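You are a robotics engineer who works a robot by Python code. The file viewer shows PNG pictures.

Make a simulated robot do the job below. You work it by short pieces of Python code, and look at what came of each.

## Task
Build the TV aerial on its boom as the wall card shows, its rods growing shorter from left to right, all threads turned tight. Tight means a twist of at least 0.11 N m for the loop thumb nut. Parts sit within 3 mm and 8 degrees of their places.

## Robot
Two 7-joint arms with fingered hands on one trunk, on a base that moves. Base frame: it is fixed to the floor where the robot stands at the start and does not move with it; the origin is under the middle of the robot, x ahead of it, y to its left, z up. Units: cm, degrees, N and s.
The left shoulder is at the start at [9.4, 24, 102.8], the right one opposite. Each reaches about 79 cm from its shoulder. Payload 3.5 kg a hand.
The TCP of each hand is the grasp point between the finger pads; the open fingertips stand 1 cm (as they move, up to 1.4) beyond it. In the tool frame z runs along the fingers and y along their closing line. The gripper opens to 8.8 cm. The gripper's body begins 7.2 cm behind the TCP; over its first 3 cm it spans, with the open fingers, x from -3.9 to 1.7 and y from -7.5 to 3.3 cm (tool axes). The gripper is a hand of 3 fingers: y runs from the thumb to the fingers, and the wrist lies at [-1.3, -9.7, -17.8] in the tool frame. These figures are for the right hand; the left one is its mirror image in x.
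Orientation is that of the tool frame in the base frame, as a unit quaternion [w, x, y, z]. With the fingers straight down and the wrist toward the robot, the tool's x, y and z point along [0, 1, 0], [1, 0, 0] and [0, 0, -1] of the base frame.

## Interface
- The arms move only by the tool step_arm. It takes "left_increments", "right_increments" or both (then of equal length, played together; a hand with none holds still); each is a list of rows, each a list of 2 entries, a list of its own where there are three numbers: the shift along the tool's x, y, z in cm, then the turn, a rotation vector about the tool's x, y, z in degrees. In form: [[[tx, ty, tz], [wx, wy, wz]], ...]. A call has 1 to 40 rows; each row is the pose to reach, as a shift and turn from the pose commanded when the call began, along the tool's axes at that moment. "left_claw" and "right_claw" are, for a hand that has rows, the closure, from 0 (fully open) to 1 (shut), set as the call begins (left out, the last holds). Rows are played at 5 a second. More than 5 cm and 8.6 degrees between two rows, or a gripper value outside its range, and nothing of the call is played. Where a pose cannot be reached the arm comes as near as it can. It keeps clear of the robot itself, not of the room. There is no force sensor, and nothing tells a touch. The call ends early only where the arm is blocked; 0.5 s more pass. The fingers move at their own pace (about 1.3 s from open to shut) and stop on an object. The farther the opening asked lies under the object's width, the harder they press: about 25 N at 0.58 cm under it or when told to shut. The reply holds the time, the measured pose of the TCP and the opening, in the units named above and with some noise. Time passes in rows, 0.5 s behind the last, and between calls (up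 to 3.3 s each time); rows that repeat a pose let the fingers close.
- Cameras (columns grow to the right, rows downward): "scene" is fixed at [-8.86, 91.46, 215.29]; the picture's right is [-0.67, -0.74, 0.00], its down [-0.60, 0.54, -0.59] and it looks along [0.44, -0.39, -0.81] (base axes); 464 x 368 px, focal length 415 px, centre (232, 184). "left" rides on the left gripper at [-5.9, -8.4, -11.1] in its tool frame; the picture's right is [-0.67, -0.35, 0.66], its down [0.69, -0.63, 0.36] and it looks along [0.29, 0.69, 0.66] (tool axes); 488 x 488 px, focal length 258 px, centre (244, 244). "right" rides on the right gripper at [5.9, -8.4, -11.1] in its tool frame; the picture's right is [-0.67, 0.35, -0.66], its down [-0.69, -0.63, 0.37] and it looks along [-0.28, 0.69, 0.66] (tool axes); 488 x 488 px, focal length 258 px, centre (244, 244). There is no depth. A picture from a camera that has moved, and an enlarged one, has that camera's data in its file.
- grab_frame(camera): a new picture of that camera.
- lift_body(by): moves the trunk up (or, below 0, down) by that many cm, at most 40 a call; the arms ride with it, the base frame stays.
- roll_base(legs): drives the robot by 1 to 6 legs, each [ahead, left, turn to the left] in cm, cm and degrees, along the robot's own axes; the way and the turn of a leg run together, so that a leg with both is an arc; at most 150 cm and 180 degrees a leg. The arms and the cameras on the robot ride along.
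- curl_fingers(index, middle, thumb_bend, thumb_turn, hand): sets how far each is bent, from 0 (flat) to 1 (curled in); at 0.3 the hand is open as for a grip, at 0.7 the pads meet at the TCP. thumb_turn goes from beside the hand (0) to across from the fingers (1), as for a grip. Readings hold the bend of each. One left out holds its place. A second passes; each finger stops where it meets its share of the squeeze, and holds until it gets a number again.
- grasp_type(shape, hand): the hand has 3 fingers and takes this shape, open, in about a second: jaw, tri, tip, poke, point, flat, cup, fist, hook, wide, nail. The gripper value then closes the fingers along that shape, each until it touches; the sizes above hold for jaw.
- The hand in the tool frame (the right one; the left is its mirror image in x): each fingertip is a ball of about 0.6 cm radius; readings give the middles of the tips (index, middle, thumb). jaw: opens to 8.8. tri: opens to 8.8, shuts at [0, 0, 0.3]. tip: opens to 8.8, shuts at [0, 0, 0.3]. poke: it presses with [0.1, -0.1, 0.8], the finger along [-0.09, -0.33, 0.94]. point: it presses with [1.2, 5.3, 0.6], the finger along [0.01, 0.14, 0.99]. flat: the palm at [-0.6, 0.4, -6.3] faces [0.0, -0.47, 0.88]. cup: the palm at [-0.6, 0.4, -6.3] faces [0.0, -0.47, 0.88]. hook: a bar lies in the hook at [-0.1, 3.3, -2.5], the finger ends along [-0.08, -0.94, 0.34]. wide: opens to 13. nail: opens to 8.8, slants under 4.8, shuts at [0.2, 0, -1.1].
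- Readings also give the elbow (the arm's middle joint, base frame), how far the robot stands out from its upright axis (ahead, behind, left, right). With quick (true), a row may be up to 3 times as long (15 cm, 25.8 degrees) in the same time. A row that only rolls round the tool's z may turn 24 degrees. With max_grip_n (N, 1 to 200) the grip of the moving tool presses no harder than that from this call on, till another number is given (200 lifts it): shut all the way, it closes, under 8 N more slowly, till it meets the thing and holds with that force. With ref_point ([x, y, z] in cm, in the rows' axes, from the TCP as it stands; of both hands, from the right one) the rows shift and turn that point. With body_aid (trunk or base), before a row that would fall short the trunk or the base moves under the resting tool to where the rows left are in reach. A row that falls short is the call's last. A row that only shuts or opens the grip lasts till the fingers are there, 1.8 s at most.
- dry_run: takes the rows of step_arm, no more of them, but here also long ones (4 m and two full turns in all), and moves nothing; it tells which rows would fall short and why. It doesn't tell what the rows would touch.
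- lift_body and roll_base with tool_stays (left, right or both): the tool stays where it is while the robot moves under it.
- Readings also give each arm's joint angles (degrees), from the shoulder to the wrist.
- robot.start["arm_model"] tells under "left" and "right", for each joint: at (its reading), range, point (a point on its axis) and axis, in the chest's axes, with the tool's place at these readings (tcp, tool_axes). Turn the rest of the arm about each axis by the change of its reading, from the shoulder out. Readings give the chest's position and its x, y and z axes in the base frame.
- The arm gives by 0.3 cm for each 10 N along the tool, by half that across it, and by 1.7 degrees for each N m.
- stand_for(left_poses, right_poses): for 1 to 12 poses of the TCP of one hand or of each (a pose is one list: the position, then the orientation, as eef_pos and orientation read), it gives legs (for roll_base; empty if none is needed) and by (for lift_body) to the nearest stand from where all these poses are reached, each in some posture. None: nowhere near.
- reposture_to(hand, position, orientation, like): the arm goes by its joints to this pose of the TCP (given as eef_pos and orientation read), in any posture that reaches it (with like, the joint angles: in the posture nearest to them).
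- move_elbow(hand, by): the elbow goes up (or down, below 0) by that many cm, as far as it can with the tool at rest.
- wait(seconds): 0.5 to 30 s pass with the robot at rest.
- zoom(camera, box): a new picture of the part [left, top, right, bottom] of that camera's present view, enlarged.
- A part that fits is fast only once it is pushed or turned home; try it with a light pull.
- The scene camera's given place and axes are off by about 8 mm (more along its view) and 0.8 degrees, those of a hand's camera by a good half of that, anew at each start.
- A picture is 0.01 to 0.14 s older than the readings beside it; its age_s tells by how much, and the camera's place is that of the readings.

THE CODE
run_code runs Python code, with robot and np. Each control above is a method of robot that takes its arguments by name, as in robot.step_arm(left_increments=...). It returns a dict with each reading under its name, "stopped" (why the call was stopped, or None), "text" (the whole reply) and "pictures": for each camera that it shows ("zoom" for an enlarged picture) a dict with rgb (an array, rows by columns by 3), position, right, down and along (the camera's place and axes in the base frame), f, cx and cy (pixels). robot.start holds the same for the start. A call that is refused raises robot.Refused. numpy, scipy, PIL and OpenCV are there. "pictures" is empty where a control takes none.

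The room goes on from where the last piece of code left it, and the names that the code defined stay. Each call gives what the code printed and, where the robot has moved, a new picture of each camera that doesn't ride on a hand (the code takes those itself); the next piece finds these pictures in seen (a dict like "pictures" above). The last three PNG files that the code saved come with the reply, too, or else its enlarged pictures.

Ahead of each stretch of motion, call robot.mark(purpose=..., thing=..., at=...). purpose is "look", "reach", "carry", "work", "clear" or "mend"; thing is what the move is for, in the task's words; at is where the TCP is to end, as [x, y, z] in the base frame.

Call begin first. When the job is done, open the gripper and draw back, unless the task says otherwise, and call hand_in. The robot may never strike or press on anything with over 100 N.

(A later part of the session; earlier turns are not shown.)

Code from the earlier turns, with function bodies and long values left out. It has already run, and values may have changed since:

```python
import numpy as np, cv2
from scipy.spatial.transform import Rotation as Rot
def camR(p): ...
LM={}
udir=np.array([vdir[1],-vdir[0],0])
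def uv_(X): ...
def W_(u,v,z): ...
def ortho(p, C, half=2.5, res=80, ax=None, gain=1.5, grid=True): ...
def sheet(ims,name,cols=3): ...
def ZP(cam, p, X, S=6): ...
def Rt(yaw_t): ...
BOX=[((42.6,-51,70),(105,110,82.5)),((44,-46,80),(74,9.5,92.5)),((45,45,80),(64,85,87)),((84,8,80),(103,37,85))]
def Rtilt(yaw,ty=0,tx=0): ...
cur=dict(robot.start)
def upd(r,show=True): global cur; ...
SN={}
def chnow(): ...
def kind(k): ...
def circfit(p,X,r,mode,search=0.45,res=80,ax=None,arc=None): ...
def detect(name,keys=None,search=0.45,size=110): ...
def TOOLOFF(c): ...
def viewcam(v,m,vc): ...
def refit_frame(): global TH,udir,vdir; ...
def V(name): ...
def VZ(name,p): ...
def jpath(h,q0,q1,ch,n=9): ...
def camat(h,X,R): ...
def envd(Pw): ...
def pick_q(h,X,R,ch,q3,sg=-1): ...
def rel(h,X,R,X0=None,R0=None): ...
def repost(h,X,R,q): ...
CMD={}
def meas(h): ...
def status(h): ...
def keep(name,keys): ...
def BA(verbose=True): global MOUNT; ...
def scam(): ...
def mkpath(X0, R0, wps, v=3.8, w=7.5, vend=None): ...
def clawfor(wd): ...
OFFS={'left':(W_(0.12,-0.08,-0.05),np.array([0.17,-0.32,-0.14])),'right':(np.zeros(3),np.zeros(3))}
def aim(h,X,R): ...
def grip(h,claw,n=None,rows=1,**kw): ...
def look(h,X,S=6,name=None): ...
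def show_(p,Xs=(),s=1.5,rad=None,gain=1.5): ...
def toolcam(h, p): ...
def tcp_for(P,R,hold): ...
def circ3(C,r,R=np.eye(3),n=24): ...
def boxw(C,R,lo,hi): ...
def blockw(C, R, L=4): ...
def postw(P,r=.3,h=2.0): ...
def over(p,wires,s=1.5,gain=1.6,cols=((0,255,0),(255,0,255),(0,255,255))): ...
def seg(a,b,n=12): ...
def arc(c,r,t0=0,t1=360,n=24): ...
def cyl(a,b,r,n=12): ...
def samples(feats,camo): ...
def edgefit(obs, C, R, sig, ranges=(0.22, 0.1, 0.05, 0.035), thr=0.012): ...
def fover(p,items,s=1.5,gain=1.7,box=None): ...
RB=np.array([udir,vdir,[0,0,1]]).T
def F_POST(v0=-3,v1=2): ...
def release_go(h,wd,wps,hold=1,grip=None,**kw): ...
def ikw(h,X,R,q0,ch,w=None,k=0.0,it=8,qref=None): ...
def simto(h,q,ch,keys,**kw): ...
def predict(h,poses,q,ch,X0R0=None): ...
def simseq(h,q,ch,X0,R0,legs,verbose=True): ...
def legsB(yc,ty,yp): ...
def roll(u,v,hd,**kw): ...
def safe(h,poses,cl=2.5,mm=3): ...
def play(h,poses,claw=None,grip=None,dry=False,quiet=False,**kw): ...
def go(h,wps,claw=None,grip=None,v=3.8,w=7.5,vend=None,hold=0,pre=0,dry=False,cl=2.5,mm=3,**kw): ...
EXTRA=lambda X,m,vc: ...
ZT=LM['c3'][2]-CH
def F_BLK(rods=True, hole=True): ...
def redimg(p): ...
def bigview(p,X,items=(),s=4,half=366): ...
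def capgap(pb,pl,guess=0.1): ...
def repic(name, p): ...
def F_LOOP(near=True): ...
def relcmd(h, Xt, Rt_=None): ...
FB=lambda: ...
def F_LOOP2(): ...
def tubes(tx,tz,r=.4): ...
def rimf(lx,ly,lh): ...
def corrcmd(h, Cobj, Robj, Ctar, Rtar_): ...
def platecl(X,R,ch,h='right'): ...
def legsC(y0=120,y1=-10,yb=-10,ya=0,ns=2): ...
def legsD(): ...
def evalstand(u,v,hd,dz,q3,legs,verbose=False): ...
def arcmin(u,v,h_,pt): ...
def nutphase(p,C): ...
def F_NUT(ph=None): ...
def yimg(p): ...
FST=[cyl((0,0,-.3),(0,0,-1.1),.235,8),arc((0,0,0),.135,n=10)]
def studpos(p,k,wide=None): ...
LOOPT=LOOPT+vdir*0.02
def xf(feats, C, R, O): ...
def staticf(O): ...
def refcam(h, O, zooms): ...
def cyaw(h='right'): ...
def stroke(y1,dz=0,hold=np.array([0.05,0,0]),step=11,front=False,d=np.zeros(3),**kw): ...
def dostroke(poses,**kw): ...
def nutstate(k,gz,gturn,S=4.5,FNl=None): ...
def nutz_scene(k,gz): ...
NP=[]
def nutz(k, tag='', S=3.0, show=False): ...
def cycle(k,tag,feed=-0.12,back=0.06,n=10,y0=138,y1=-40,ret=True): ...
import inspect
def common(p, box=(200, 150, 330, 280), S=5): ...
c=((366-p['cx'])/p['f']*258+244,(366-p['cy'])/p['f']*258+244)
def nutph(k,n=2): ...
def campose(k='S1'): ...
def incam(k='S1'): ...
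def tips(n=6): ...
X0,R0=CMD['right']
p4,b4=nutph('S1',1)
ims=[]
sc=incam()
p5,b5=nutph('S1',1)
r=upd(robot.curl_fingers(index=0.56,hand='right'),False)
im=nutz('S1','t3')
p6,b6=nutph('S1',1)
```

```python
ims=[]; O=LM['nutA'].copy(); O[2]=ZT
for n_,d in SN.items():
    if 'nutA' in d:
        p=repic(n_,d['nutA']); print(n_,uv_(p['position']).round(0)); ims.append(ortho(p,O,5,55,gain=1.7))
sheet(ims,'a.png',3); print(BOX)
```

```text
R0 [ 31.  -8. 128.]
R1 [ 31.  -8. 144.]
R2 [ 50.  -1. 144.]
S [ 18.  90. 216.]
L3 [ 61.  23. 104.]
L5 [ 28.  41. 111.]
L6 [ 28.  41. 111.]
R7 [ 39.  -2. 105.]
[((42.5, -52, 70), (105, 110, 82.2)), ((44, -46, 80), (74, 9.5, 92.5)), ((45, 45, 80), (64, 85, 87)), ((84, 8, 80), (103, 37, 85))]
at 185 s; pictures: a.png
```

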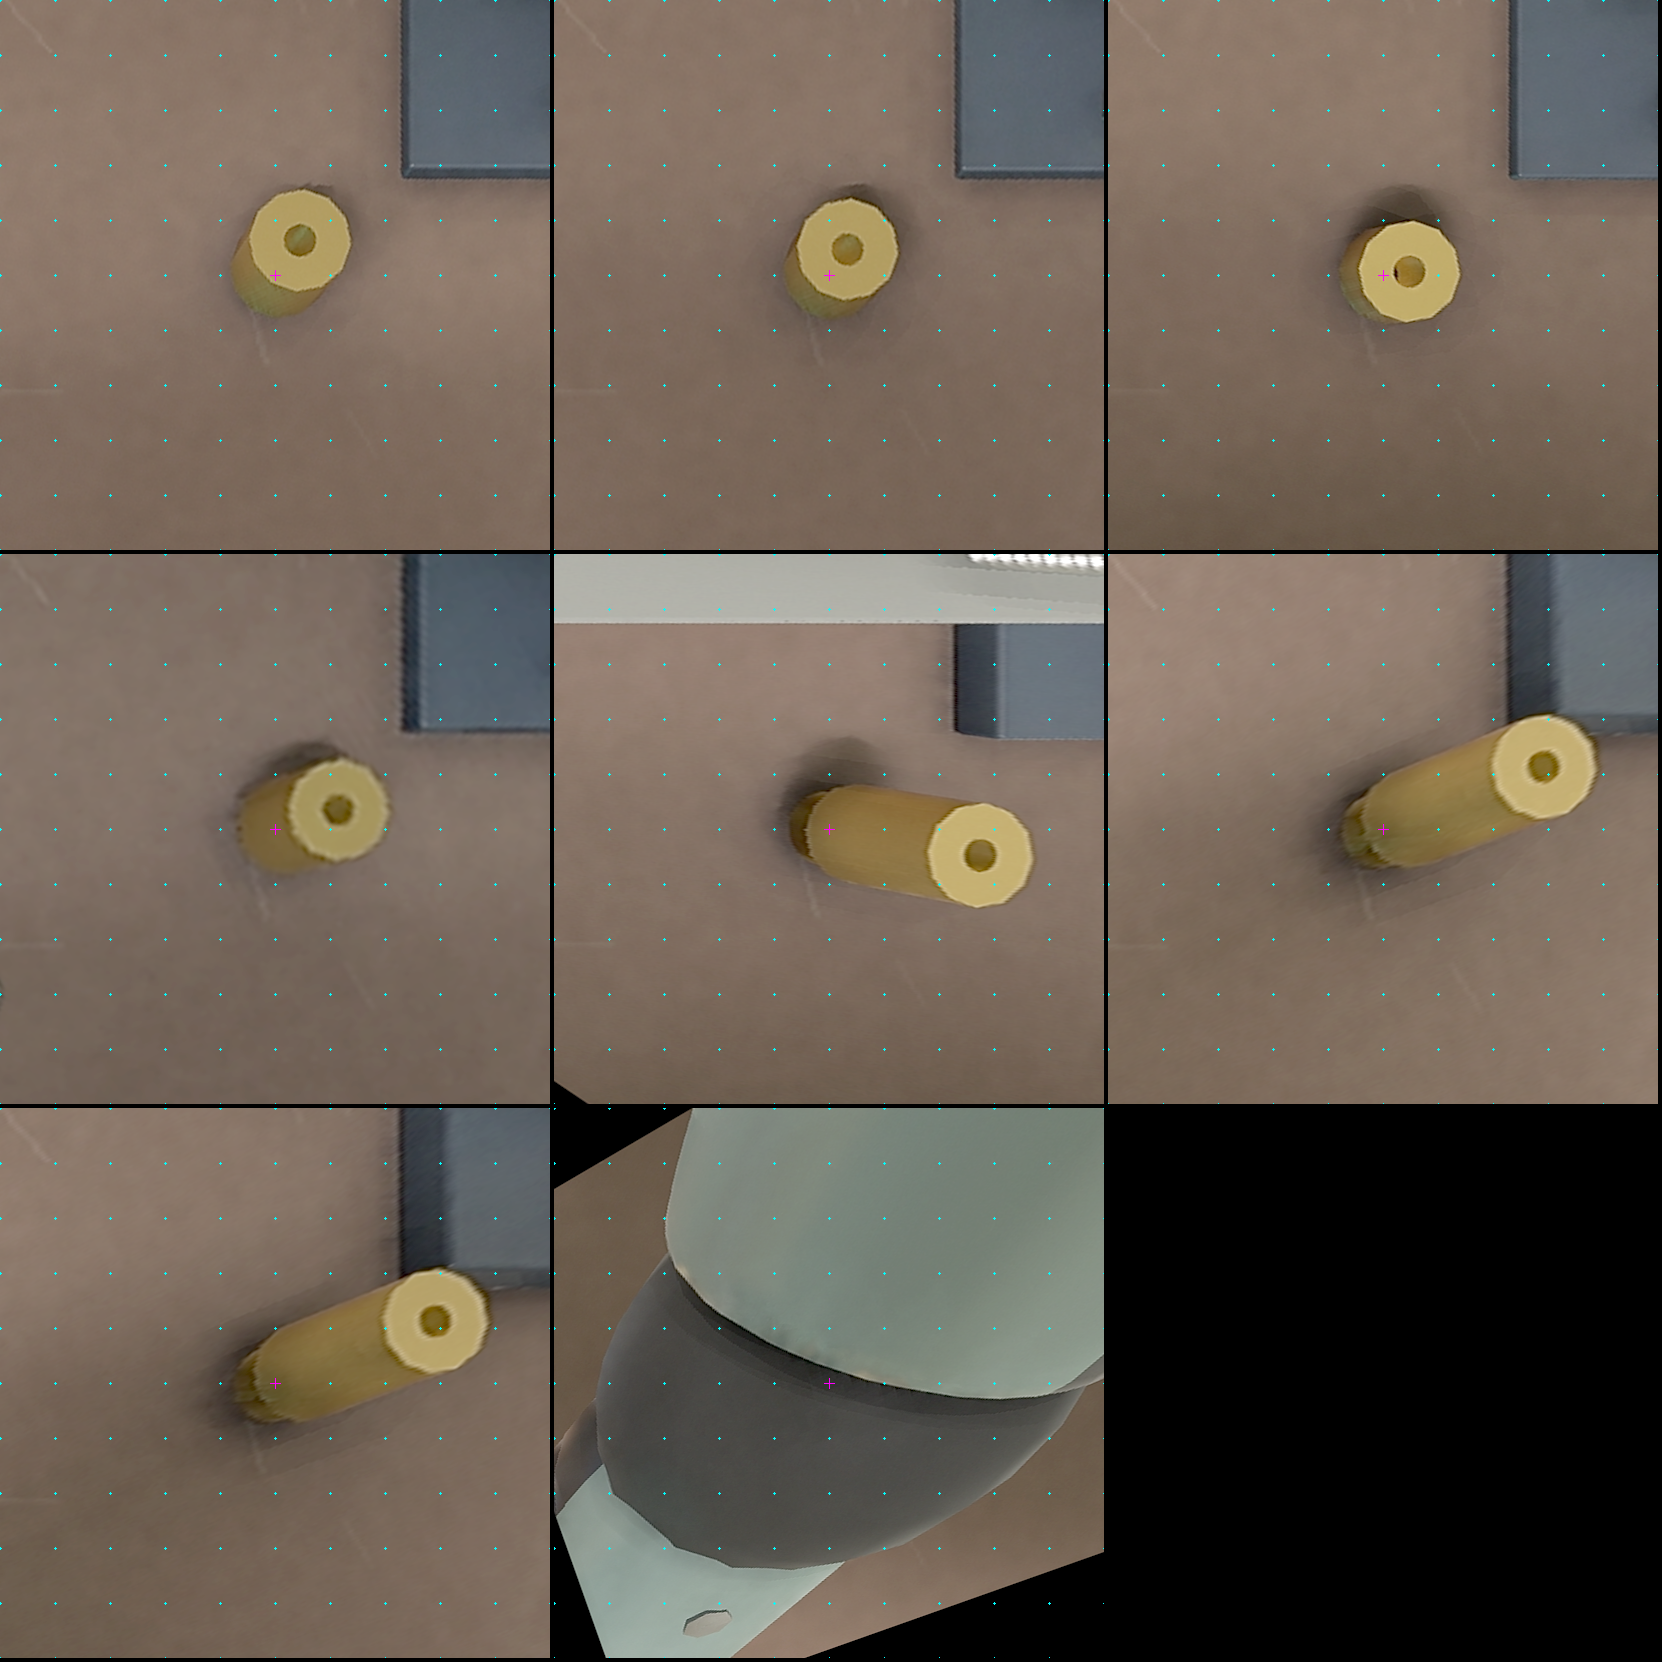

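```python
ph=[nutphase(repic(n_,SN[n_]['nutA']),circfit(repic(n_,SN[n_]['nutA']),LM['nutA'],.275,'dark',search=.3)[0]) for n_ in('R0','R1','R2')]; print(np.round(ph,3))
X0,R0=CMD['right']; up=(X0+[0,0,3.2],R0)
YA=-10; NA=LM['nutA'].copy(); NA[2]=ZT+1.05
P1_=mkpath(*up,[(W_(57.5,-2,95.3),Rt(45),3),(W_(52.3,-22.5,94.8),Rt(YA),4),(NA+[0,0,3],Rt(YA),0)])
P2_=mkpath(NA+[0,0,3],Rt(YA),[(NA,Rt(YA),0),(W_(52.3,-23,94.5),Rt(YA),3),(W_(56,-14,95.5),Rt(65),3),(LM['S2']+[0,0,2.2],Rt(138),0)])
st=[(LM['S2']+[0,0,.1],Rt(y)) for y in list(np.linspace(138,-40,15))+list(np.linspace(-40,138,15))]
o=predict('right',[up]+P1_+P2_+st*3,cur['right_joint angles'],chnow())
print(len(P1_),len(P2_))
for i in list(range(0,len(o),5)): print(i,o[i,:8].round(0),uv_(o[i,8:11]).round(0),o[i,11:].round(1))
```

```text
[[-4.23  0.88  0.01]
 [-4.26  0.89  0.01]
 [-4.5   0.89  0.01]]
13 25
0 [ 73.  41. -71.  92.  95. -56.  12.  52.] [ 36. -29. 116.] [16.5  0.   3.6]
5 [ 67.  61. -71. 113.  71. -60.  59.  31.] [ 30. -37. 118.] [9.6 0.  8.9]
10 [ 56.  75. -69. 118.  58. -69.  93.  26.] [ 23. -41. 118.] [5.5 0.  5. ]
15 [ 49.  68. -72. 109.  45. -61.  93.  35.] [ 23. -40. 114.] [6.5 0.  2.9]
20 [ 61.  77. -70. 116.  69. -54.  62.  28.] [ 23. -41. 120.] [ 5.4  0.  11.2]
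25 [ 66.  70. -71. 103. 106. -48.  -2.  41.] [ 26. -39. 120.] [ 7.2  0.  12.4]
30 [ 68.  55. -66.  82. 135. -75. -43.  29.] [ 32. -35. 117.] [11.9  0.   6.4]
35 [  75.   36.  -67.   56.  152. -108.  -66.   12.] [ 38. -26. 116.] [16.4  0.   6.8]
40 [  75.   31.  -68.   49.  150. -109.  -70.   14.] [ 39. -24. 114.] [14.7  0.  12. ]
45 [ 70.  52. -75.  88. 112. -50. -16.  52.] [ 33. -34. 116.] [13.   0.  16.7]
50 [ 72.  50. -79. 105.  61. -76.  99.  39.] [ 34. -32. 116.] [14.2  0.  18. ]
55 [  74.   43.  -79.  102.   70. -100.  131.   41.] [ 36. -29. 116.] [15.8  0.  15.4]
60 [ 74.  55. -82.  99.  78. -43.  35.  45.] [ 33. -34. 118.] [12.3  0.  24.5]
65 [ 72.  41. -70.  66. 141. -83. -56.  23.] [ 36. -29. 115.] [15.   0.  12.5]
70 [  76.   31.  -71.   49.  152. -108.  -71.   12.] [ 39. -24. 115.] [15.   0.  12.2]
75 [ 73.  53. -79.  88. 114. -47. -18.  50.] [ 33. -33. 117.] [13.1  0.  16.8]
80 [ 76.  50. -84. 105.  61. -73. 101.  39.] [ 34. -32. 118.] [14.4  0.  17.9]
85 [ 78.  43. -84. 102.  71. -97. 132.  40.] [ 37. -29. 117.] [16.9  0.  14.9]
90 [ 78.  56. -88.  99.  78. -39.  37.  45.] [ 33. -34. 120.] [12.7  0.  25.2]
95 [ 73.  42. -73.  66. 143. -81. -58.  21.] [ 36. -29. 116.] [15.5  0.  12.7]
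100 [  77.   32.  -74.   49.  154. -106.  -73.   10.] [ 39. -24. 115.] [15.3  0.  12.3]
105 [ 76.  53. -84.  88. 116. -44. -20.  48.] [ 34. -33. 119.] [13.2  0.  16.8]
110 [ 80.  50. -89. 105.  61. -70. 103.  39.] [ 35. -32. 120.] [14.8  0.  17.6]
115 [ 82.  43. -89. 102.  72. -93. 134.  38.] [ 37. -29. 119.] [17.9  0.  14.3]
120 [ 83.  55. -95.  99.  77. -35.  38.  45.] [ 34. -33. 122.] [13.2  0.  25.9]
125 [ 75.  42. -77.  66. 146. -79. -59.  18.] [ 36. -29. 116.] [15.9  0.  13. ]
at 185 s; pictures: none, as the robot has not moved
```

```python
YA=10.7
r=play('right',[(X0+[0,0,1.2],R0),(X0+[0,0,3.0],R0)])
H=aim('right',NA+[-0.15,0,2.6],Rt(YA))
robot.mark(purpose='reach',thing='second loop thumb nut',at=[round(float(x),1) for x in NA])
r=go('right',[(W_(57.5,-3,95.3),Rt(48),3),(W_(52.2,-22.8,94.8),Rt(YA),4),(H[0],H[1],0)],claw=clawfor(3.0),grip=10)
print(r['right_shape'])
p=look('right',LM['nutA'],4); pw=look('right',LM['nutA'],1.3)
rs=[edgefit([(yimg(p),F_NUT(-4.3))],LM['nutA'],RB,[.3,.3,.01,.3,.3,3],ranges=(.3,.15,.07,.04))]
C,R,x,q_=rs[0]; Xm,Rm=meas('right'); print(uv_(C),x,q_,'in tool',(C-Xm)@Rm)
sheet([fover(p,[(F_NUT(-4.3),C,R)],gain=1.5),fover(pw,[],gain=1.5)],'a.png',2)
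```

```text
t 186.2 right tcp [58.6   2.38 94.35] err [-0.14  0.2   0.  ] rot [-0.04 -0.34 -0.01] w 0.39 q [73.2, 41.8, -71.0, 92.9, 94.2, -55.5, 12.3] el [ 36. -29. 115.] tips [[0.48, 2.08, 0.32], [-0.72, -0.23, -4.61], [1.23, 1.83, -1.4]] chestz 120.82
t 188.8 right tcp [ 52.41 -23.2   83.96] err [-0.15  0.14  0.03] rot [ 0.    0.   -0.13] w 3.13 q [45.9, 70.5, -68.5, 105.7, 52.3, -42.2, 57.9] el [ 21. -41. 114.] tips [[-0.02, 2.12, 0.34], [-0.71, -0.34, -4.0], [-0.02, -2.13, 0.15]] chestz 121.15
tip
[ 52.68 -23.47  81.63] [-0.02  0.04  0.    0.09 -0.04  0.11] 0.6634615384615384 in tool [-0.32  0.22  2.33]
at 189 s; pictures: scene, a.png
```

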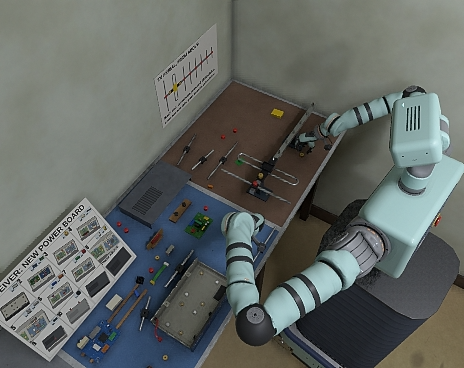

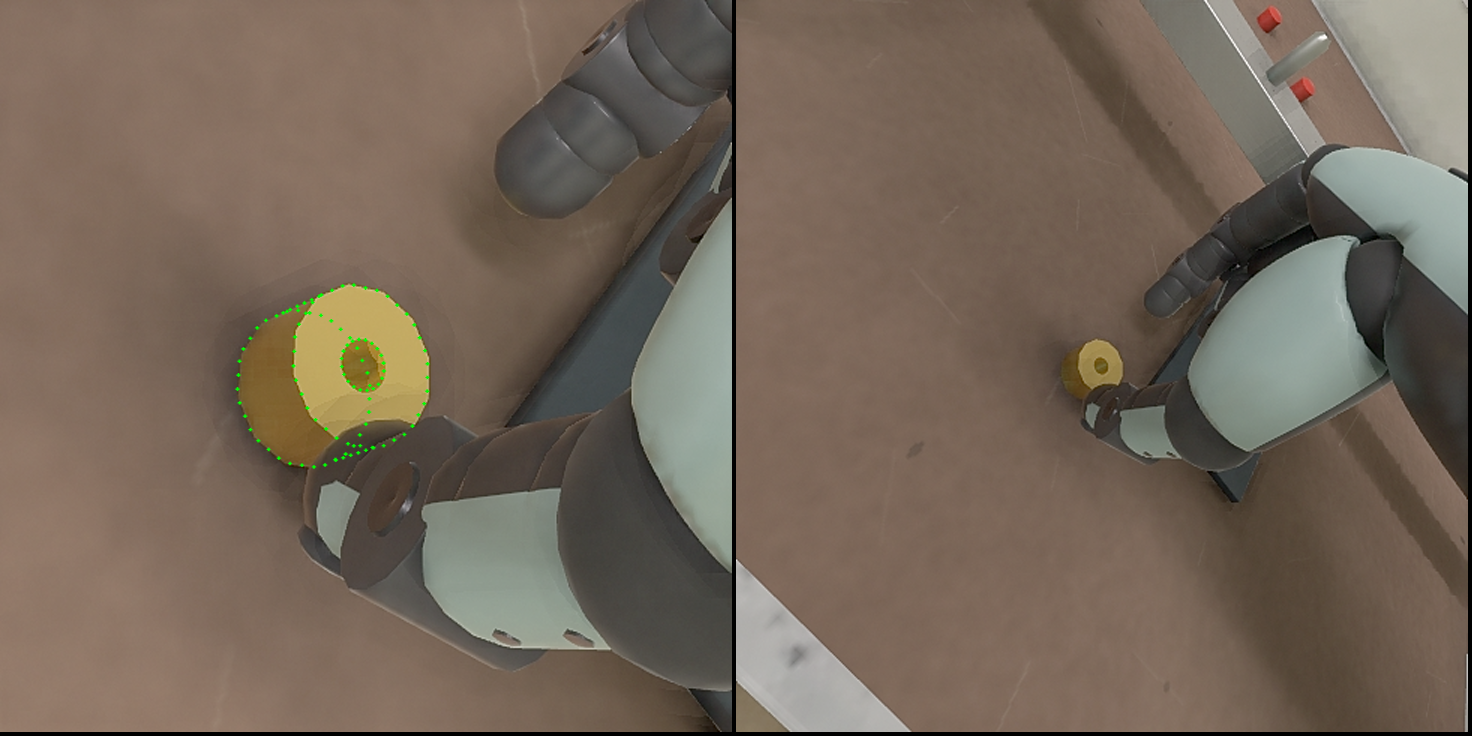

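```python
def intool(h,p,C,R=None):
    t=toolcam(h,p); G_=camR(t)@camR(p).T; c=t['position']+G_@(np.asarray(C)-p['position'])
    return c if R is None else (c,G_@R)
c=intool('right',p,C); print(c, 'S1 free strokes',[intool('right',a[2][0],a[3]).round(2).tolist() for a in NP if a[0] in('s4e','s5e','s7e','s8e','s9e','t1e','t2')])
X0,R0=CMD['right']; want=np.array([0.03,0.0,-0.30])
d=R0@(c-want); print(uv_(d),'end z',X0[2]+d[2])
r=go('right',[(X0+d*[1,1,.45],R0,0.6),(X0+d,R0,0)],v=1.5)
p=look('right',LM['nutA'],4)
C,R,x,q_=edgefit([(yimg(p),F_NUT(-4.3))],C,RB,[.3,.3,.01,.3,.3,3],ranges=(.3,.15,.07,.04)); print(uv_(C),q_,intool('right',p,C))
sheet([fover(p,[(F_NUT(-4.3),C,R)],gain=1.5)],'a.png',1)
```

```text
Traceback (most recent call last):
  File "code125", line 4, in <module>
    c=intool('right',p,C); print(c, 'S1 free strokes',[intool('right',a[2][0],a[3]).round(2).tolist() for a in NP if a[0] in('s4e','s5e','s7e','s8e','s9e','t1e','t2')])
  File "code125", line 2, in intool
    t=toolcam(h,p); G_=camR(t)@camR(p).T; c=t['position']+G_@(np.asarray(C)-p['position'])
  File "code44", line 4, in toolcam
    b=views['L0' if h=='left' else 'R0'][1]; X0=np.array(st[h+'_eef_pos']); R0=quatR(st[h+'_orientation'])
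                                                         ~~^^^^^^^^^^^^^^
TypeError: list indices must be integers or slices, not str
at 189 s; pictures: none, as the robot has not moved
```

```python
st=robot.start
import dis,types
def gl(co):
    s={i.argval for i in dis.get_instructions(co) if i.opname=='LOAD_GLOBAL'}
    for c_ in co.co_consts:
        if isinstance(c_,types.CodeType): s|=gl(c_)
    return s
used={}
for k_,v_ in list(globals().items()):
    if isinstance(v_,types.FunctionType) and v_.__globals__ is globals():
        for n_ in gl(v_.__code__):
            if n_ in globals() and not callable(globals()[n_]) and not isinstance(globals()[n_],types.ModuleType): used.setdefault(n_,[]).append(k_)
print({k:v[:3] for k,v in used.items()})
```

```text
{'robot': ['Z', 'G', 'mosaic'], 'VC': ['BA', 'V', 'snap'], 'LM': ['BA', 'snap', 'detect'], 'DET': ['BA', 'detect', 'keep'], 'PSIG': ['BA'], 'MOUNT': ['BA', 'V', 'snap'], 'TO': ['BA'], 'LEVEL': ['BA'], 'views': ['BA', 'snap', 'detect'], 'vdir': ['uv_', 'W_', 'ortho'], 'udir': ['uv_', 'W_', 'ortho'], 'AM': ['fk_chest', 'ik', 'simpath'], 'TH': ['chest_at', 'Rt', 'leg_to'], 'KM': ['ikall'], 'BOX': ['envd'], 'LOG': ['upd'], 'SN': ['snap', 'detect', 'f'], 'cur': ['chnow', 'basepose', 'rel'], 'KIND': ['kind'], 'st': ['TOOLOFF', 'camat', 'toolcam'], 'CMD': ['repost', 'status', 'play'], 'SC': ['scam', 'look'], 'OFFS': ['aim'], 'BT': ['F_POST'], 'LOOPC': ['legsB'], 'BY': ['F_BLK'], 'BX': ['F_BLK'], 'BREL': ['capgap'], 'F_CAP': ['capgap', 'staticf'], 'BROT': ['capgap'], 'RB': ['capgap', 'studpos', 'xf'], 'CH': ['capgap'], 'LX': ['F_LOOP'], 'LY': ['F_LOOP'], 'LH': ['F_LOOP'], 'LOOPT': ['legsD', 'studpos', 'staticf'], 'BOARD': ['legsD'], 'LID': ['legsD'], 'Rs': ['evalstand'], 'Xs': ['evalstand'], 'NR': ['F_NUT'], 'NH': ['F_NUT'],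 'Rl5': ['studpos', 'staticf'], 'PLACED': ['staticf'], 'FL': ['staticf'], 'FST': ['nutstate'], 'FN': ['nutstate', 'nutz', 'nutph'], 'NP': ['nutz', 'nutph']}
at 189 s; pictures: none, as the robot has not moved
```

```python
c=intool('right',p,C); print(c, 'S1 strokes',[intool('right',a[2][0],a[3]).round(2).tolist() for a in NP if a[0] in('s4e','s5e','s7e','s8e','s9e','t1e','t2')])
X0,R0=CMD['right']; want=np.array([0.03,0.0,-0.30])
d=R0@(c-want); print(uv_(d),'end z',X0[2]+d[2])
assert abs(X0[2]+d[2]-81.33)<0.25 and np.linalg.norm(d[:2])<0.8
d[2]=max(d[2],81.33-X0[2])
r=go('right',[(X0+d*[1,1,.45],R0,0.6),(X0+d,R0,0)],v=1.5)
p=look('right',LM['nutA'],4)
C,R,x,q_=edgefit([(yimg(p),F_NUT(-4.3))],C,RB,[.3,.3,.01,.3,.3,3],ranges=(.3,.15,.07,.04)); print(uv_(C),q_,intool('right',p,C))
sheet([fover(p,[(F_NUT(-4.3),C,R)],gain=1.5)],'a.png',1)
```

```text
[-0.19  0.25  2.46] S1 strokes [[0.07, 0.06, 0.15], [0.07, -0.01, 0.1], [0.14, -0.04, 0.03], [0.19, 0.0, 0.02], [0.16, -0.04, 0.02], [-0.0, -0.07, 0.04], [0.18, 0.06, 0.06]]
[ 0.28 -0.17 -2.76] end z 81.16710950736203
t 189.9 right tcp [ 52.67 -23.66  81.36] err [-0.17 -0.15  0.03] rot [ 0.    0.   -0.13] w 3.13 q [43.9, 67.3, -68.8, 101.2, 49.4, -39.5, 56.5] el [ 22. -40. 113.] tips [[-0.02, 2.12, 0.34], [-0.71, -0.34, -4.0], [-0.02, -2.13, 0.15]] chestz 121.15
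[ 52.75 -23.53  81.63] 0.4807692307692308 [-0.01  0.07 -0.03]
at 190 s; pictures: scene, a.png
```

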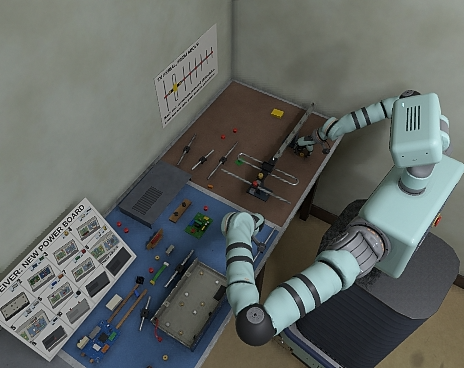

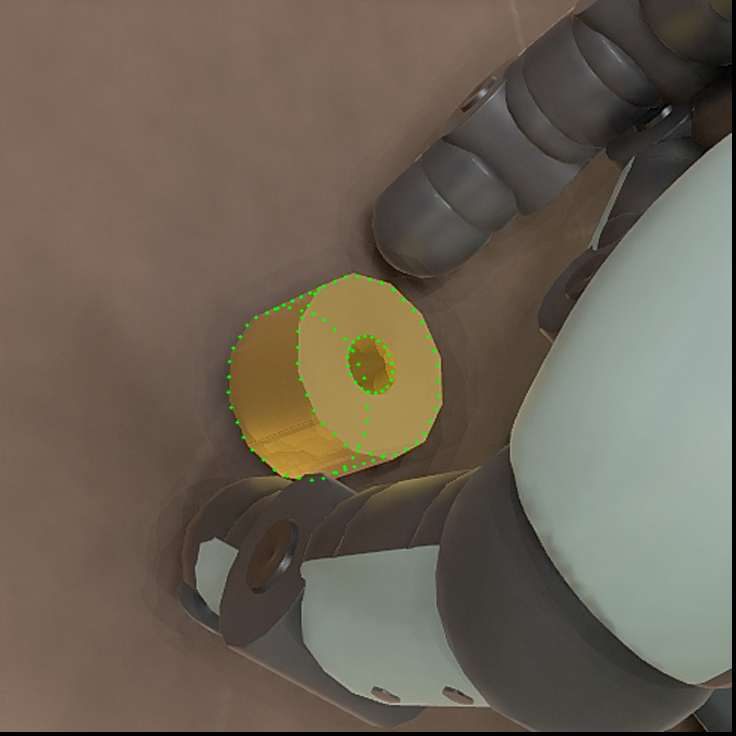

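```python
r=grip('right',1.0,10,rows=2)
p=look('right',LM['nutA'],4)
rs=[edgefit([(yimg(p),F_NUT(-4.3))],C,RB@Rot.from_euler('z',a,degrees=True).as_matrix(),[.2,.2,.1,3,3,8],ranges=(.2,.1,.05,.035)) for a in(0,10,-10)]
C1,R1,x,q_=max(rs,key=lambda o:o[3]); hn,hR=intool('right',p,C1,R1); print(x,q_,hn,'axis in tool',hR[:,2])
i1=fover(p,[(F_NUT(-4.3),C1,R1)],gain=1.5)
assert cur['right_gripper_width']>1.0 and np.linalg.norm(hn[:2])<0.4
X0,R0=CMD['right']; HS=aim('right',LM['S2']+[0,0,1.75]-Rt(138)@np.array([hn[0]-.1,hn[1],0]),Rt(138))
robot.mark(purpose='carry',thing='second loop thumb nut to the right stud',at=[round(float(x),1) for x in LM['S2']])
wp=[(X0+[0,0,1.0]-udir*.05,R0,0.5),(W_(52.0,-23,94.3),Rt(YA+8),3),(W_(56,-14,96),Rt(75),3),(HS[0]+[0,0,2],Rt(134),1.5),(HS[0],HS[1],0)]
print(go('right',wp,dry=True))
r=go('right',wp)
p=look('right',LM['S2']+[0,0,.8],4)
Xm,Rm=meas('right'); t_=toolcam('right',p); G_=camR(p)@camR(t_).T; Cg=p['position']+G_@(hn-t_['position']); Rg=G_@hR
C2,R2,x,q_=edgefit([(yimg(p),F_NUT(-4.3))],Cg,Rg,[.2,.2,.1,3,3,8],ranges=(.2,.1,.05,.035)); print(x,q_,intool('right',p,C2),'axis',uv_(R2[:,2]))
sheet([i1,fover(p,[(F_NUT(-4.3),C2,R2),(FST,LM['S2'],RB)],gain=1.5)],'a.png',2)
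```

```text
t 191.8 right tcp [ 52.67 -23.66  81.37] err [-0.17 -0.15  0.04] rot [ 0.    0.   -0.13] w 1.5 q [43.9, 67.3, -68.8, 101.2, 49.4, -39.6, 56.6] el [ 22. -40. 113.] tips [[0.12, 1.13, 0.28], [-0.68, -0.31, -4.54], [0.08, -1.33, 0.13]] chestz 121.15
[-0.11  0.05  0.15  0.51  0.42  5.18] 0.5673076923076923 [ 0.06 -0.02 -0.16] axis in tool [-0.01  0.   -1.  ]
(21, 'pred q [78, 26, -69, 41, 156, -122, -75] m8 cl4.7 dq13 el[ 40. -21. 116.]', 'every row is in reach')
t 197.0 right tcp [58.99 -7.83 93.12] err [ 0.11  0.06 -0.06] rot [-0.15  0.45 -0.08] w 1.43 q [76.5, 26.8, -63.0, 44.2, 153.1, -125.7, -70.4] el [ 39. -22. 115.] tips [[0.12, 1.13, 0.28], [-0.73, -0.24, -4.83], [0.12, -1.33, 0.18]] chestz 120.72
[-0.04  0.05  0.07 -0.99  0.93 -0.41] 0.6057692307692307 [ 0.12 -0.06 -0.24] axis [-0.01  0.01  1.  ]
at 197 s; pictures: scene, a.png
```

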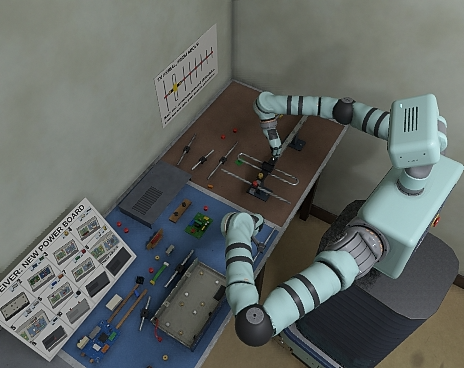

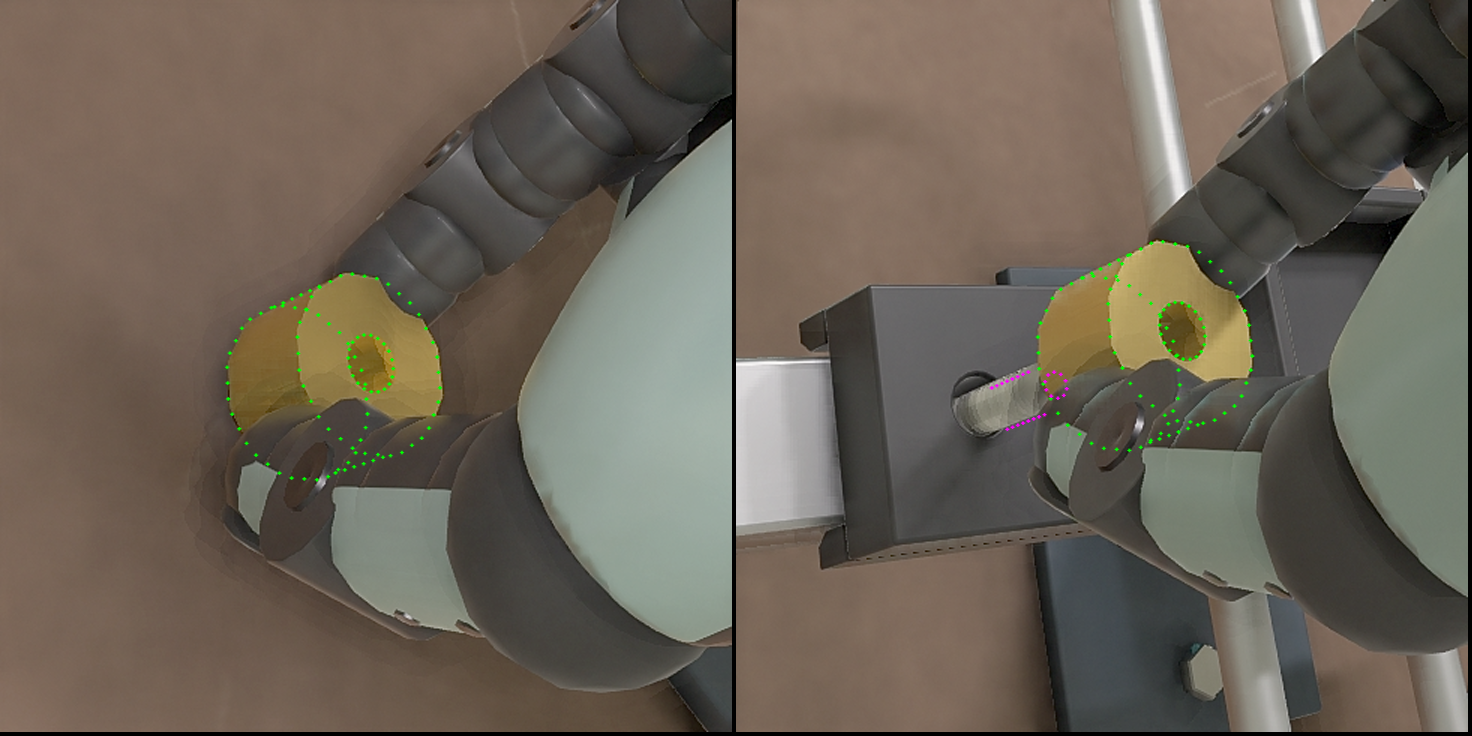

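```python
def studcam(k,S=3.0):
    O=LM[k]; ps_=[look('right',O+[0,0,.2],S),look('right',LOOPT,2.0)]; F=staticf(O)+[cyl((0,0,-.35),(0,0,-1.1),.235,10)]
    C,R,x,q_=edgefit([(p,F) for p in ps_],O,RB,[.15,.15,.15,.15,.15,.15],ranges=(.2,.1,.05,.035)); return C,R,q_,ps_,F
out=[]
for i in range(2):
    Cs,Rs_,qs,ps_,F=studcam('S2'); p=ps_[0]
    t_=toolcam('right',p); G_=camR(p)@camR(t_).T; Cg=p['position']+G_@(np.array([0.06,-0.02,-0.15])-t_['position'])
    C2,R2,x,q_=edgefit([(yimg(p),F_NUT(-4.3))],Cg,G_@hR,[.2,.2,.02,3,3,8],ranges=(.2,.1,.05,.035))
    bot=C2-R2[:,2]*1.3
    print('stud',uv_(Cs),round(qs,2),'nut top-stud',uv_(C2-Cs),'bottom-stud',uv_(bot-Cs),round(q_,2),'axis',uv_(R2[:,2]).round(3)); out.append(bot-Cs)
Ps,it=studpos(p,'S2'); print('plane fit',uv_(bot-Ps))
sheet([fover(p,[(F_NUT(-4.3),C2,R2),(F,Cs,Rs_)],gain=1.8),fover(ps_[1],[(F,Cs,Rs_)],gain=1.8)],'a.png',2)
```

```text
stud [58.89 -8.12 91.43] 0.2 nut top-stud [-0.01  0.16  2.04] bottom-stud [-0.01  0.15  0.74] 0.5 axis [-0.    0.01  1.  ]
stud [58.89 -8.12 91.42] 0.2 nut top-stud [-0.01  0.16  2.04] bottom-stud [0.   0.14 0.74] 0.5 axis [-0.01  0.01  1.  ]
bar shift [-0.08 -0.12  0.  ] 0.72 stud shift [0.06 0.01] 1.0
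plane fit [0.   0.13 0.74]
at 197 s; pictures: a.png
```

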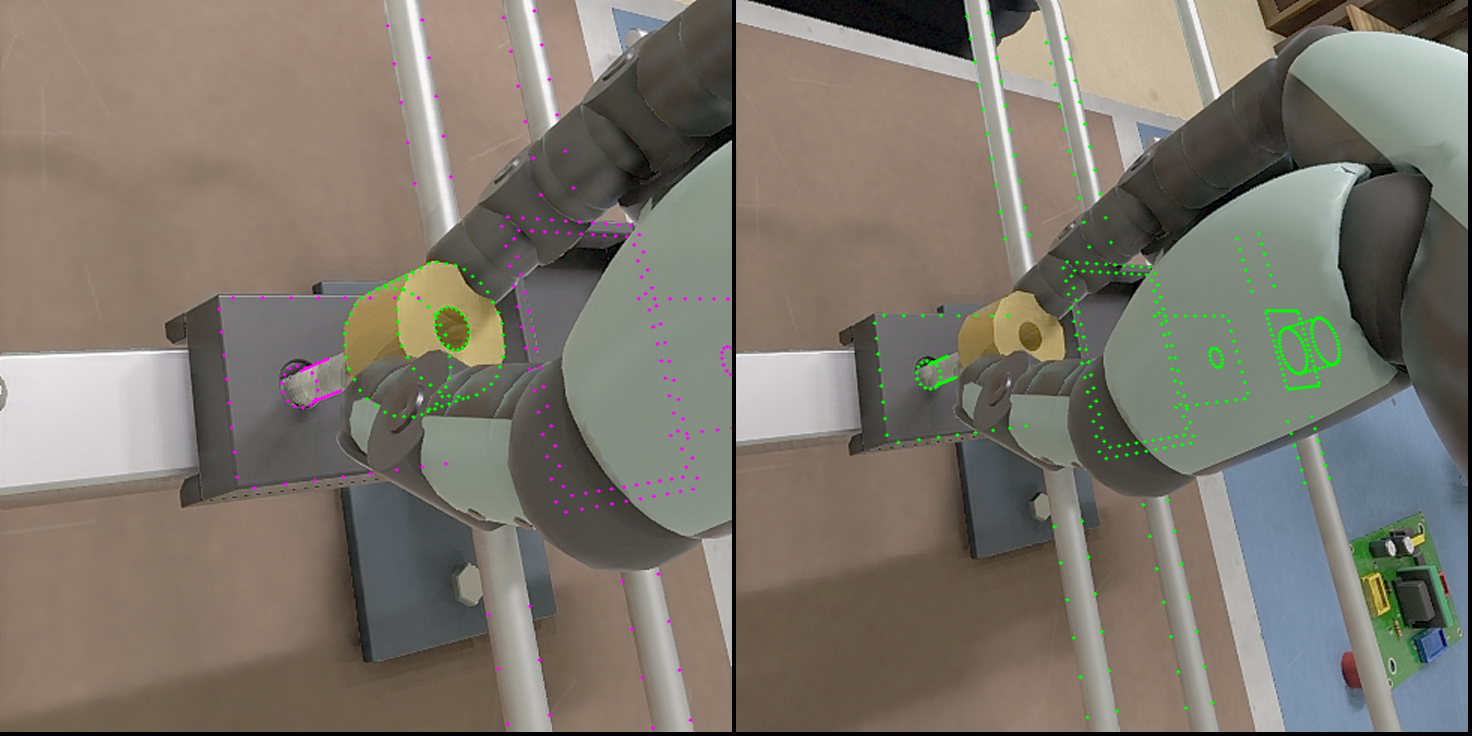

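```python
def nutrel(k):
    Cs,Rs_,qs,ps_,F=studcam(k); p=ps_[0]
    t_=toolcam('right',p); G_=camR(p)@camR(t_).T; Cg=p['position']+G_@(np.array([0.06,-0.02,-0.15])-t_['position'])
    C2,R2,x,q_=edgefit([(yimg(p),F_NUT(-4.3))],Cg,G_@hR,[.2,.2,.02,3,3,8],ranges=(.2,.1,.05,.035))
    bot=C2-R2[:,2]*1.3
    print('nut top-stud',uv_(C2-Cs),'bottom-stud',uv_(bot-Cs),round(qs,2),round(q_,2),'axis',uv_(R2[:,2]).round(3),'in tool',intool('right',p,C2))
    return C2-Cs,bot-Cs,fover(p,[(F_NUT(-4.3),C2,R2),(F,Cs,Rs_)],gain=1.8)
X0,R0=CMD['right']
r=play('right',[(X0+W_(0,-.14,-.3),R0),(X0+W_(0,-.14,-.55),R0)])
top,bot,im=nutrel('S2'); sheet([im],'a.png',1)
```

```text
t 197.8 right tcp [59.04 -7.91 92.64] err [0.16 0.13 0.01] rot [-0.15  0.45 -0.08] w 1.43 q [76.1, 26.3, -62.9, 43.2, 152.4, -125.5, -71.3] el [ 39. -21. 114.] tips [[0.12, 1.13, 0.28], [-0.73, -0.24, -4.83], [0.12, -1.33, 0.18]] chestz 120.72
nut top-stud [0.04 0.03 1.51] bottom-stud [0.05 0.01 0.21] 0.17 0.52 axis [-0.01  0.02  1.  ] in tool [ 0.08  0.   -0.16]
at 198 s; pictures: scene, a.png
```

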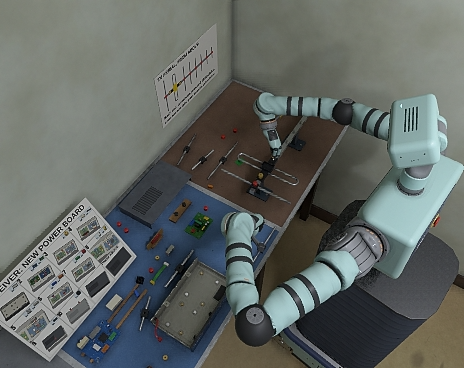

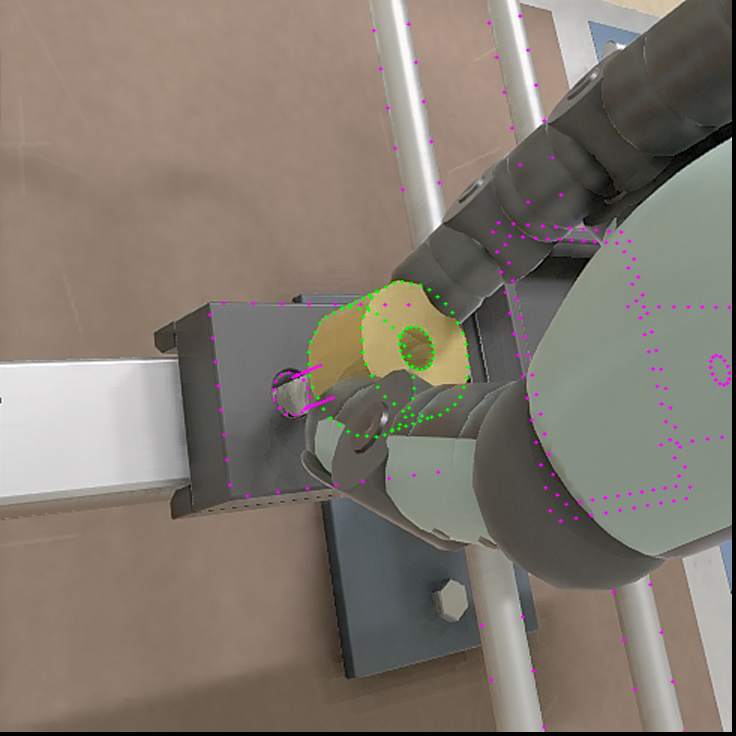

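```python
X0,R0=CMD['right']
r=play('right',[(X0+W_(-.03,-.01,-z),R0) for z in(.3,.6,.9,1.12)])
top,bot,im=nutrel('S2'); sheet([im],'a.png',1)
```

```text
t 198.7 right tcp [59.04 -7.78 91.72] err [0.2  0.26 0.21] rot [ 0.    0.   -0.08] w 1.41 q [75.1, 25.9, -62.5, 42.9, 150.6, -124.2, -72.9] el [ 39. -21. 114.] tips [[0.12, 1.13, 0.28], [-0.73, -0.24, -4.83], [-0.01, -1.29, 0.24]] chestz 120.73
nut top-stud [0.05 0.06 0.52] bottom-stud [ 0.04  0.09 -0.78] 0.18 0.54 axis [ 0.01 -0.02  1.  ] in tool [ 0.03 -0.   -0.16]
at 199 s; pictures: scene, a.png
```

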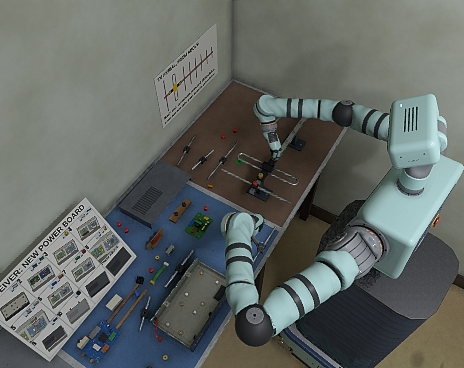

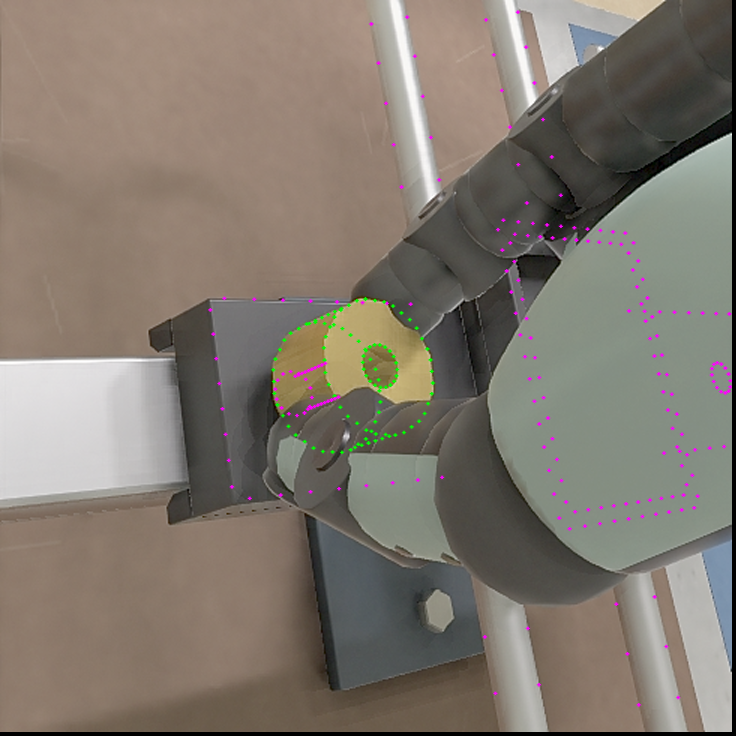

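```python
robot.mark(purpose='work',thing='loop thumb nut on the right stud',at=[round(float(x),1) for x in CMD['right'][0]])
r=dostroke(stroke(-40,-0.08,step=12,d=W_(.04,.08,0)))
ims=[nutz('S2','a1e')]
r=dostroke([CMD['right']]+stroke(138,0.1,step=15),claw=clawfor(2.7)); ims.append(nutz('S2','a1'))
for a in NP[-2:]: print(a[0],intool('right',a[2][0],a[3]))
sheet(ims,'a.png',2)
```

```text
t 202.4 right tcp [58.89 -8.05 91.52] err [ 0.07 -0.01  0.09] rot [ 0.06 -0.1   0.17] w 1.49 q [65.4, 36.5, -67.0, 99.3, 74.7, -121.0, 143.6] el [ 35. -27. 111.] tips [[0.01, 1.18, 0.33], [-0.73, -0.24, -4.83], [0.04, -1.22, 0.21]] chestz 120.77
a1e cam [-0.21  0.15  0.07] q 0.19 0.48 nut-stud [0.063, 0.028, 0.397] turn 8.9
t 206.5 right tcp [58.98 -7.85 91.55] err [0.1  0.11 0.02] rot [-0.29 -0.19 -0.34] w 2.44 q [75.2, 25.5, -62.7, 42.3, 150.7, -124.1, -73.5] el [ 39. -21. 114.] tips [[-0.02, 2.01, 0.44], [-0.7, -0.26, -4.04], [0.03, -2.01, 0.23]] chestz 120.93
a1 cam [ 0.08 -0.08 -0.12] q 0.15 0.80 nut-stud [0.042, 0.003, 0.546] turn 6.4
a1e [0.1  0.01 0.12]
a1 [ 0.24 -0.12  0.29]
at 206 s; pictures: scene, a.png
```

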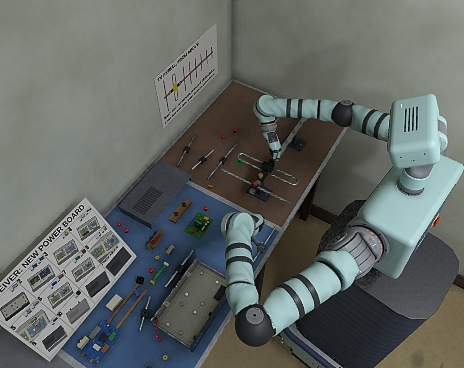

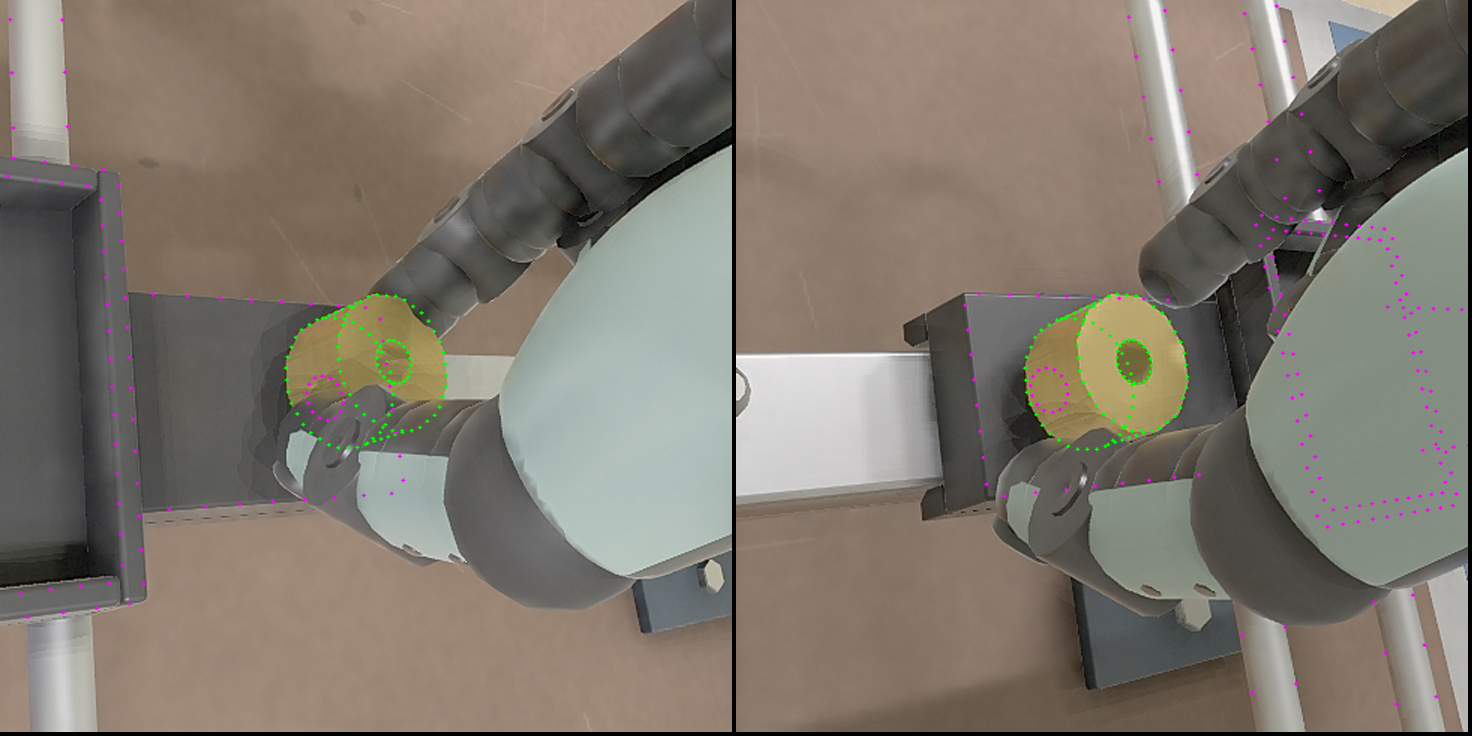

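```python
def cyc(k,tag,feed=-0.10,back=0.065,n=10,y0=138,y1=-40):
    r=dostroke([CMD['right']]+stroke(y1,feed,step=13,front=True),claw=1.0,grip=n)
    t=np.array(cur['right_fingertips']); dx=t[0,0]-t[2,0]; ims=[nutz(k,tag+'e')]; print('   tips apart in x %.2f'%dx,'stud in tool',intool('right',NP[-1][2][0],NP[-1][3]))
    if dx>0.36: return ims,True
    r=dostroke([CMD['right']]+stroke(y0,back,step=15),claw=clawfor(2.7)); ims.append(nutz(k,tag)); print('   stud in tool',intool('right',NP[-1][2][0],NP[-1][3]))
    return ims,False
for i in(2,3,4):
    ims,seat=cyc('S2','a%d'%i)
    if seat: break
sheet(ims,'a.png',2)
```

```text
t 210.9 right tcp [58.83 -8.01 91.54] err [0.01 0.03 0.11] rot [-0.06  0.1   0.01] w 1.07 q [62.9, 35.5, -63.8, 99.6, 73.4, -123.2, 142.7] el [ 35. -27. 110.] tips [[0.0, 1.16, 0.4], [-0.7, -0.14, -4.95], [0.15, -1.22, 0.33]] chestz 120.66
a2e cam [-0.14  0.18  0.14] q 0.18 0.44 nut-stud [0.063, 0.029, 0.365] turn 8.2
   tips apart in x -0.15 stud in tool [0.1  0.04 0.05]
t 215.0 right tcp [58.99 -7.8  91.38] err [ 0.1   0.17 -0.11] rot [-0.17 -0.38 -0.08] w 2.61 q [74.8, 25.1, -61.6, 41.5, 150.1, -124.6, -73.3] el [ 39. -21. 114.] tips [[0.02, 2.08, 0.42], [-0.9, -0.41, -4.02], [-0.04, -2.04, 0.37]] chestz 120.93
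a2 cam [ 0.14 -0.22 -0.01] q 0.13 0.73 nut-stud [0.074, 0.009, 0.503] turn 8.4
   stud in tool [0.23 0.02 0.26]
t 219.4 right tcp [58.85 -8.16 91.47] err [ 0.04 -0.12  0.08] rot [ 0.1   0.06 -0.08] w 0.97 q [65.2, 36.7, -66.9, 99.5, 74.4, -120.5, 143.1] el [ 35. -28. 111.] tips [[-0.01, 1.12, 0.39], [-0.64, -0.22, -5.01], [0.16, -1.35, 0.22]] chestz 120.77
a3e cam [0.01 0.06 0.03] q 0.18 0.45 nut-stud [0.044, 0.024, 0.29] turn 3.1
   tips apart in x -0.17 stud in tool [ 0.11 -0.05  0.05]
t 223.6 right tcp [58.93 -7.94 91.43] err [ 0.05  0.02 -0.03] rot [-0.16  0.03 -0.18] w 2.8 q [75.3, 25.6, -63.3, 42.2, 151.0, -123.8, -73.6] el [ 39. -21. 114.] tips [[0.01, 1.89, 0.31], [-0.74, -0.39, -4.02], [0.03, -2.05, 0.28]] chestz 120.79
a3 cam [-0.01  0.02 -0.03] q 0.15 0.71 nut-stud [0.077, 0.012, 0.461] turn 9.8
   stud in tool [ 0.15 -0.03  0.25]
t 228.0 right tcp [58.9  -8.04 91.33] err [ 0.08 -0.   -0.03] rot [0.06 0.32 0.01] w 1.23 q [62.5, 35.5, -63.6, 99.6, 72.7, -122.7, 142.2] el [ 35. -27. 110.] tips [[0.07, 1.09, 0.32], [-0.62, -0.17, -4.93], [0.02, -1.4, 0.17]] chestz 120.81
a4e cam [-0.16  0.09  0.13] q 0.19 0.50 nut-stud [0.058, 0.027, 0.28] turn 12.2
   tips apart in x 0.05 stud in tool [ 0.07 -0.04  0.01]
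t 232.0 right tcp [58.94 -7.96 91.5 ] err [0.05 0.   0.08] rot [-0.57  0.04 -0.18] w 2.73 q [75.0, 25.1, -62.0, 41.4, 150.6, -124.9, -73.2] el [ 39. -21. 114.] tips [[-0.07, 1.94, 0.4], [-0.66, -0.26, -4.02], [-0.02, -2.02, 0.16]] chestz 120.72
a4 cam [-0.03 -0.09 -0.03] q 0.15 0.72 nut-stud [0.063, 0.006, 0.437] turn 11.5
   stud in tool [ 0.17 -0.02  0.24]
at 232 s; pictures: scene, a.png
```

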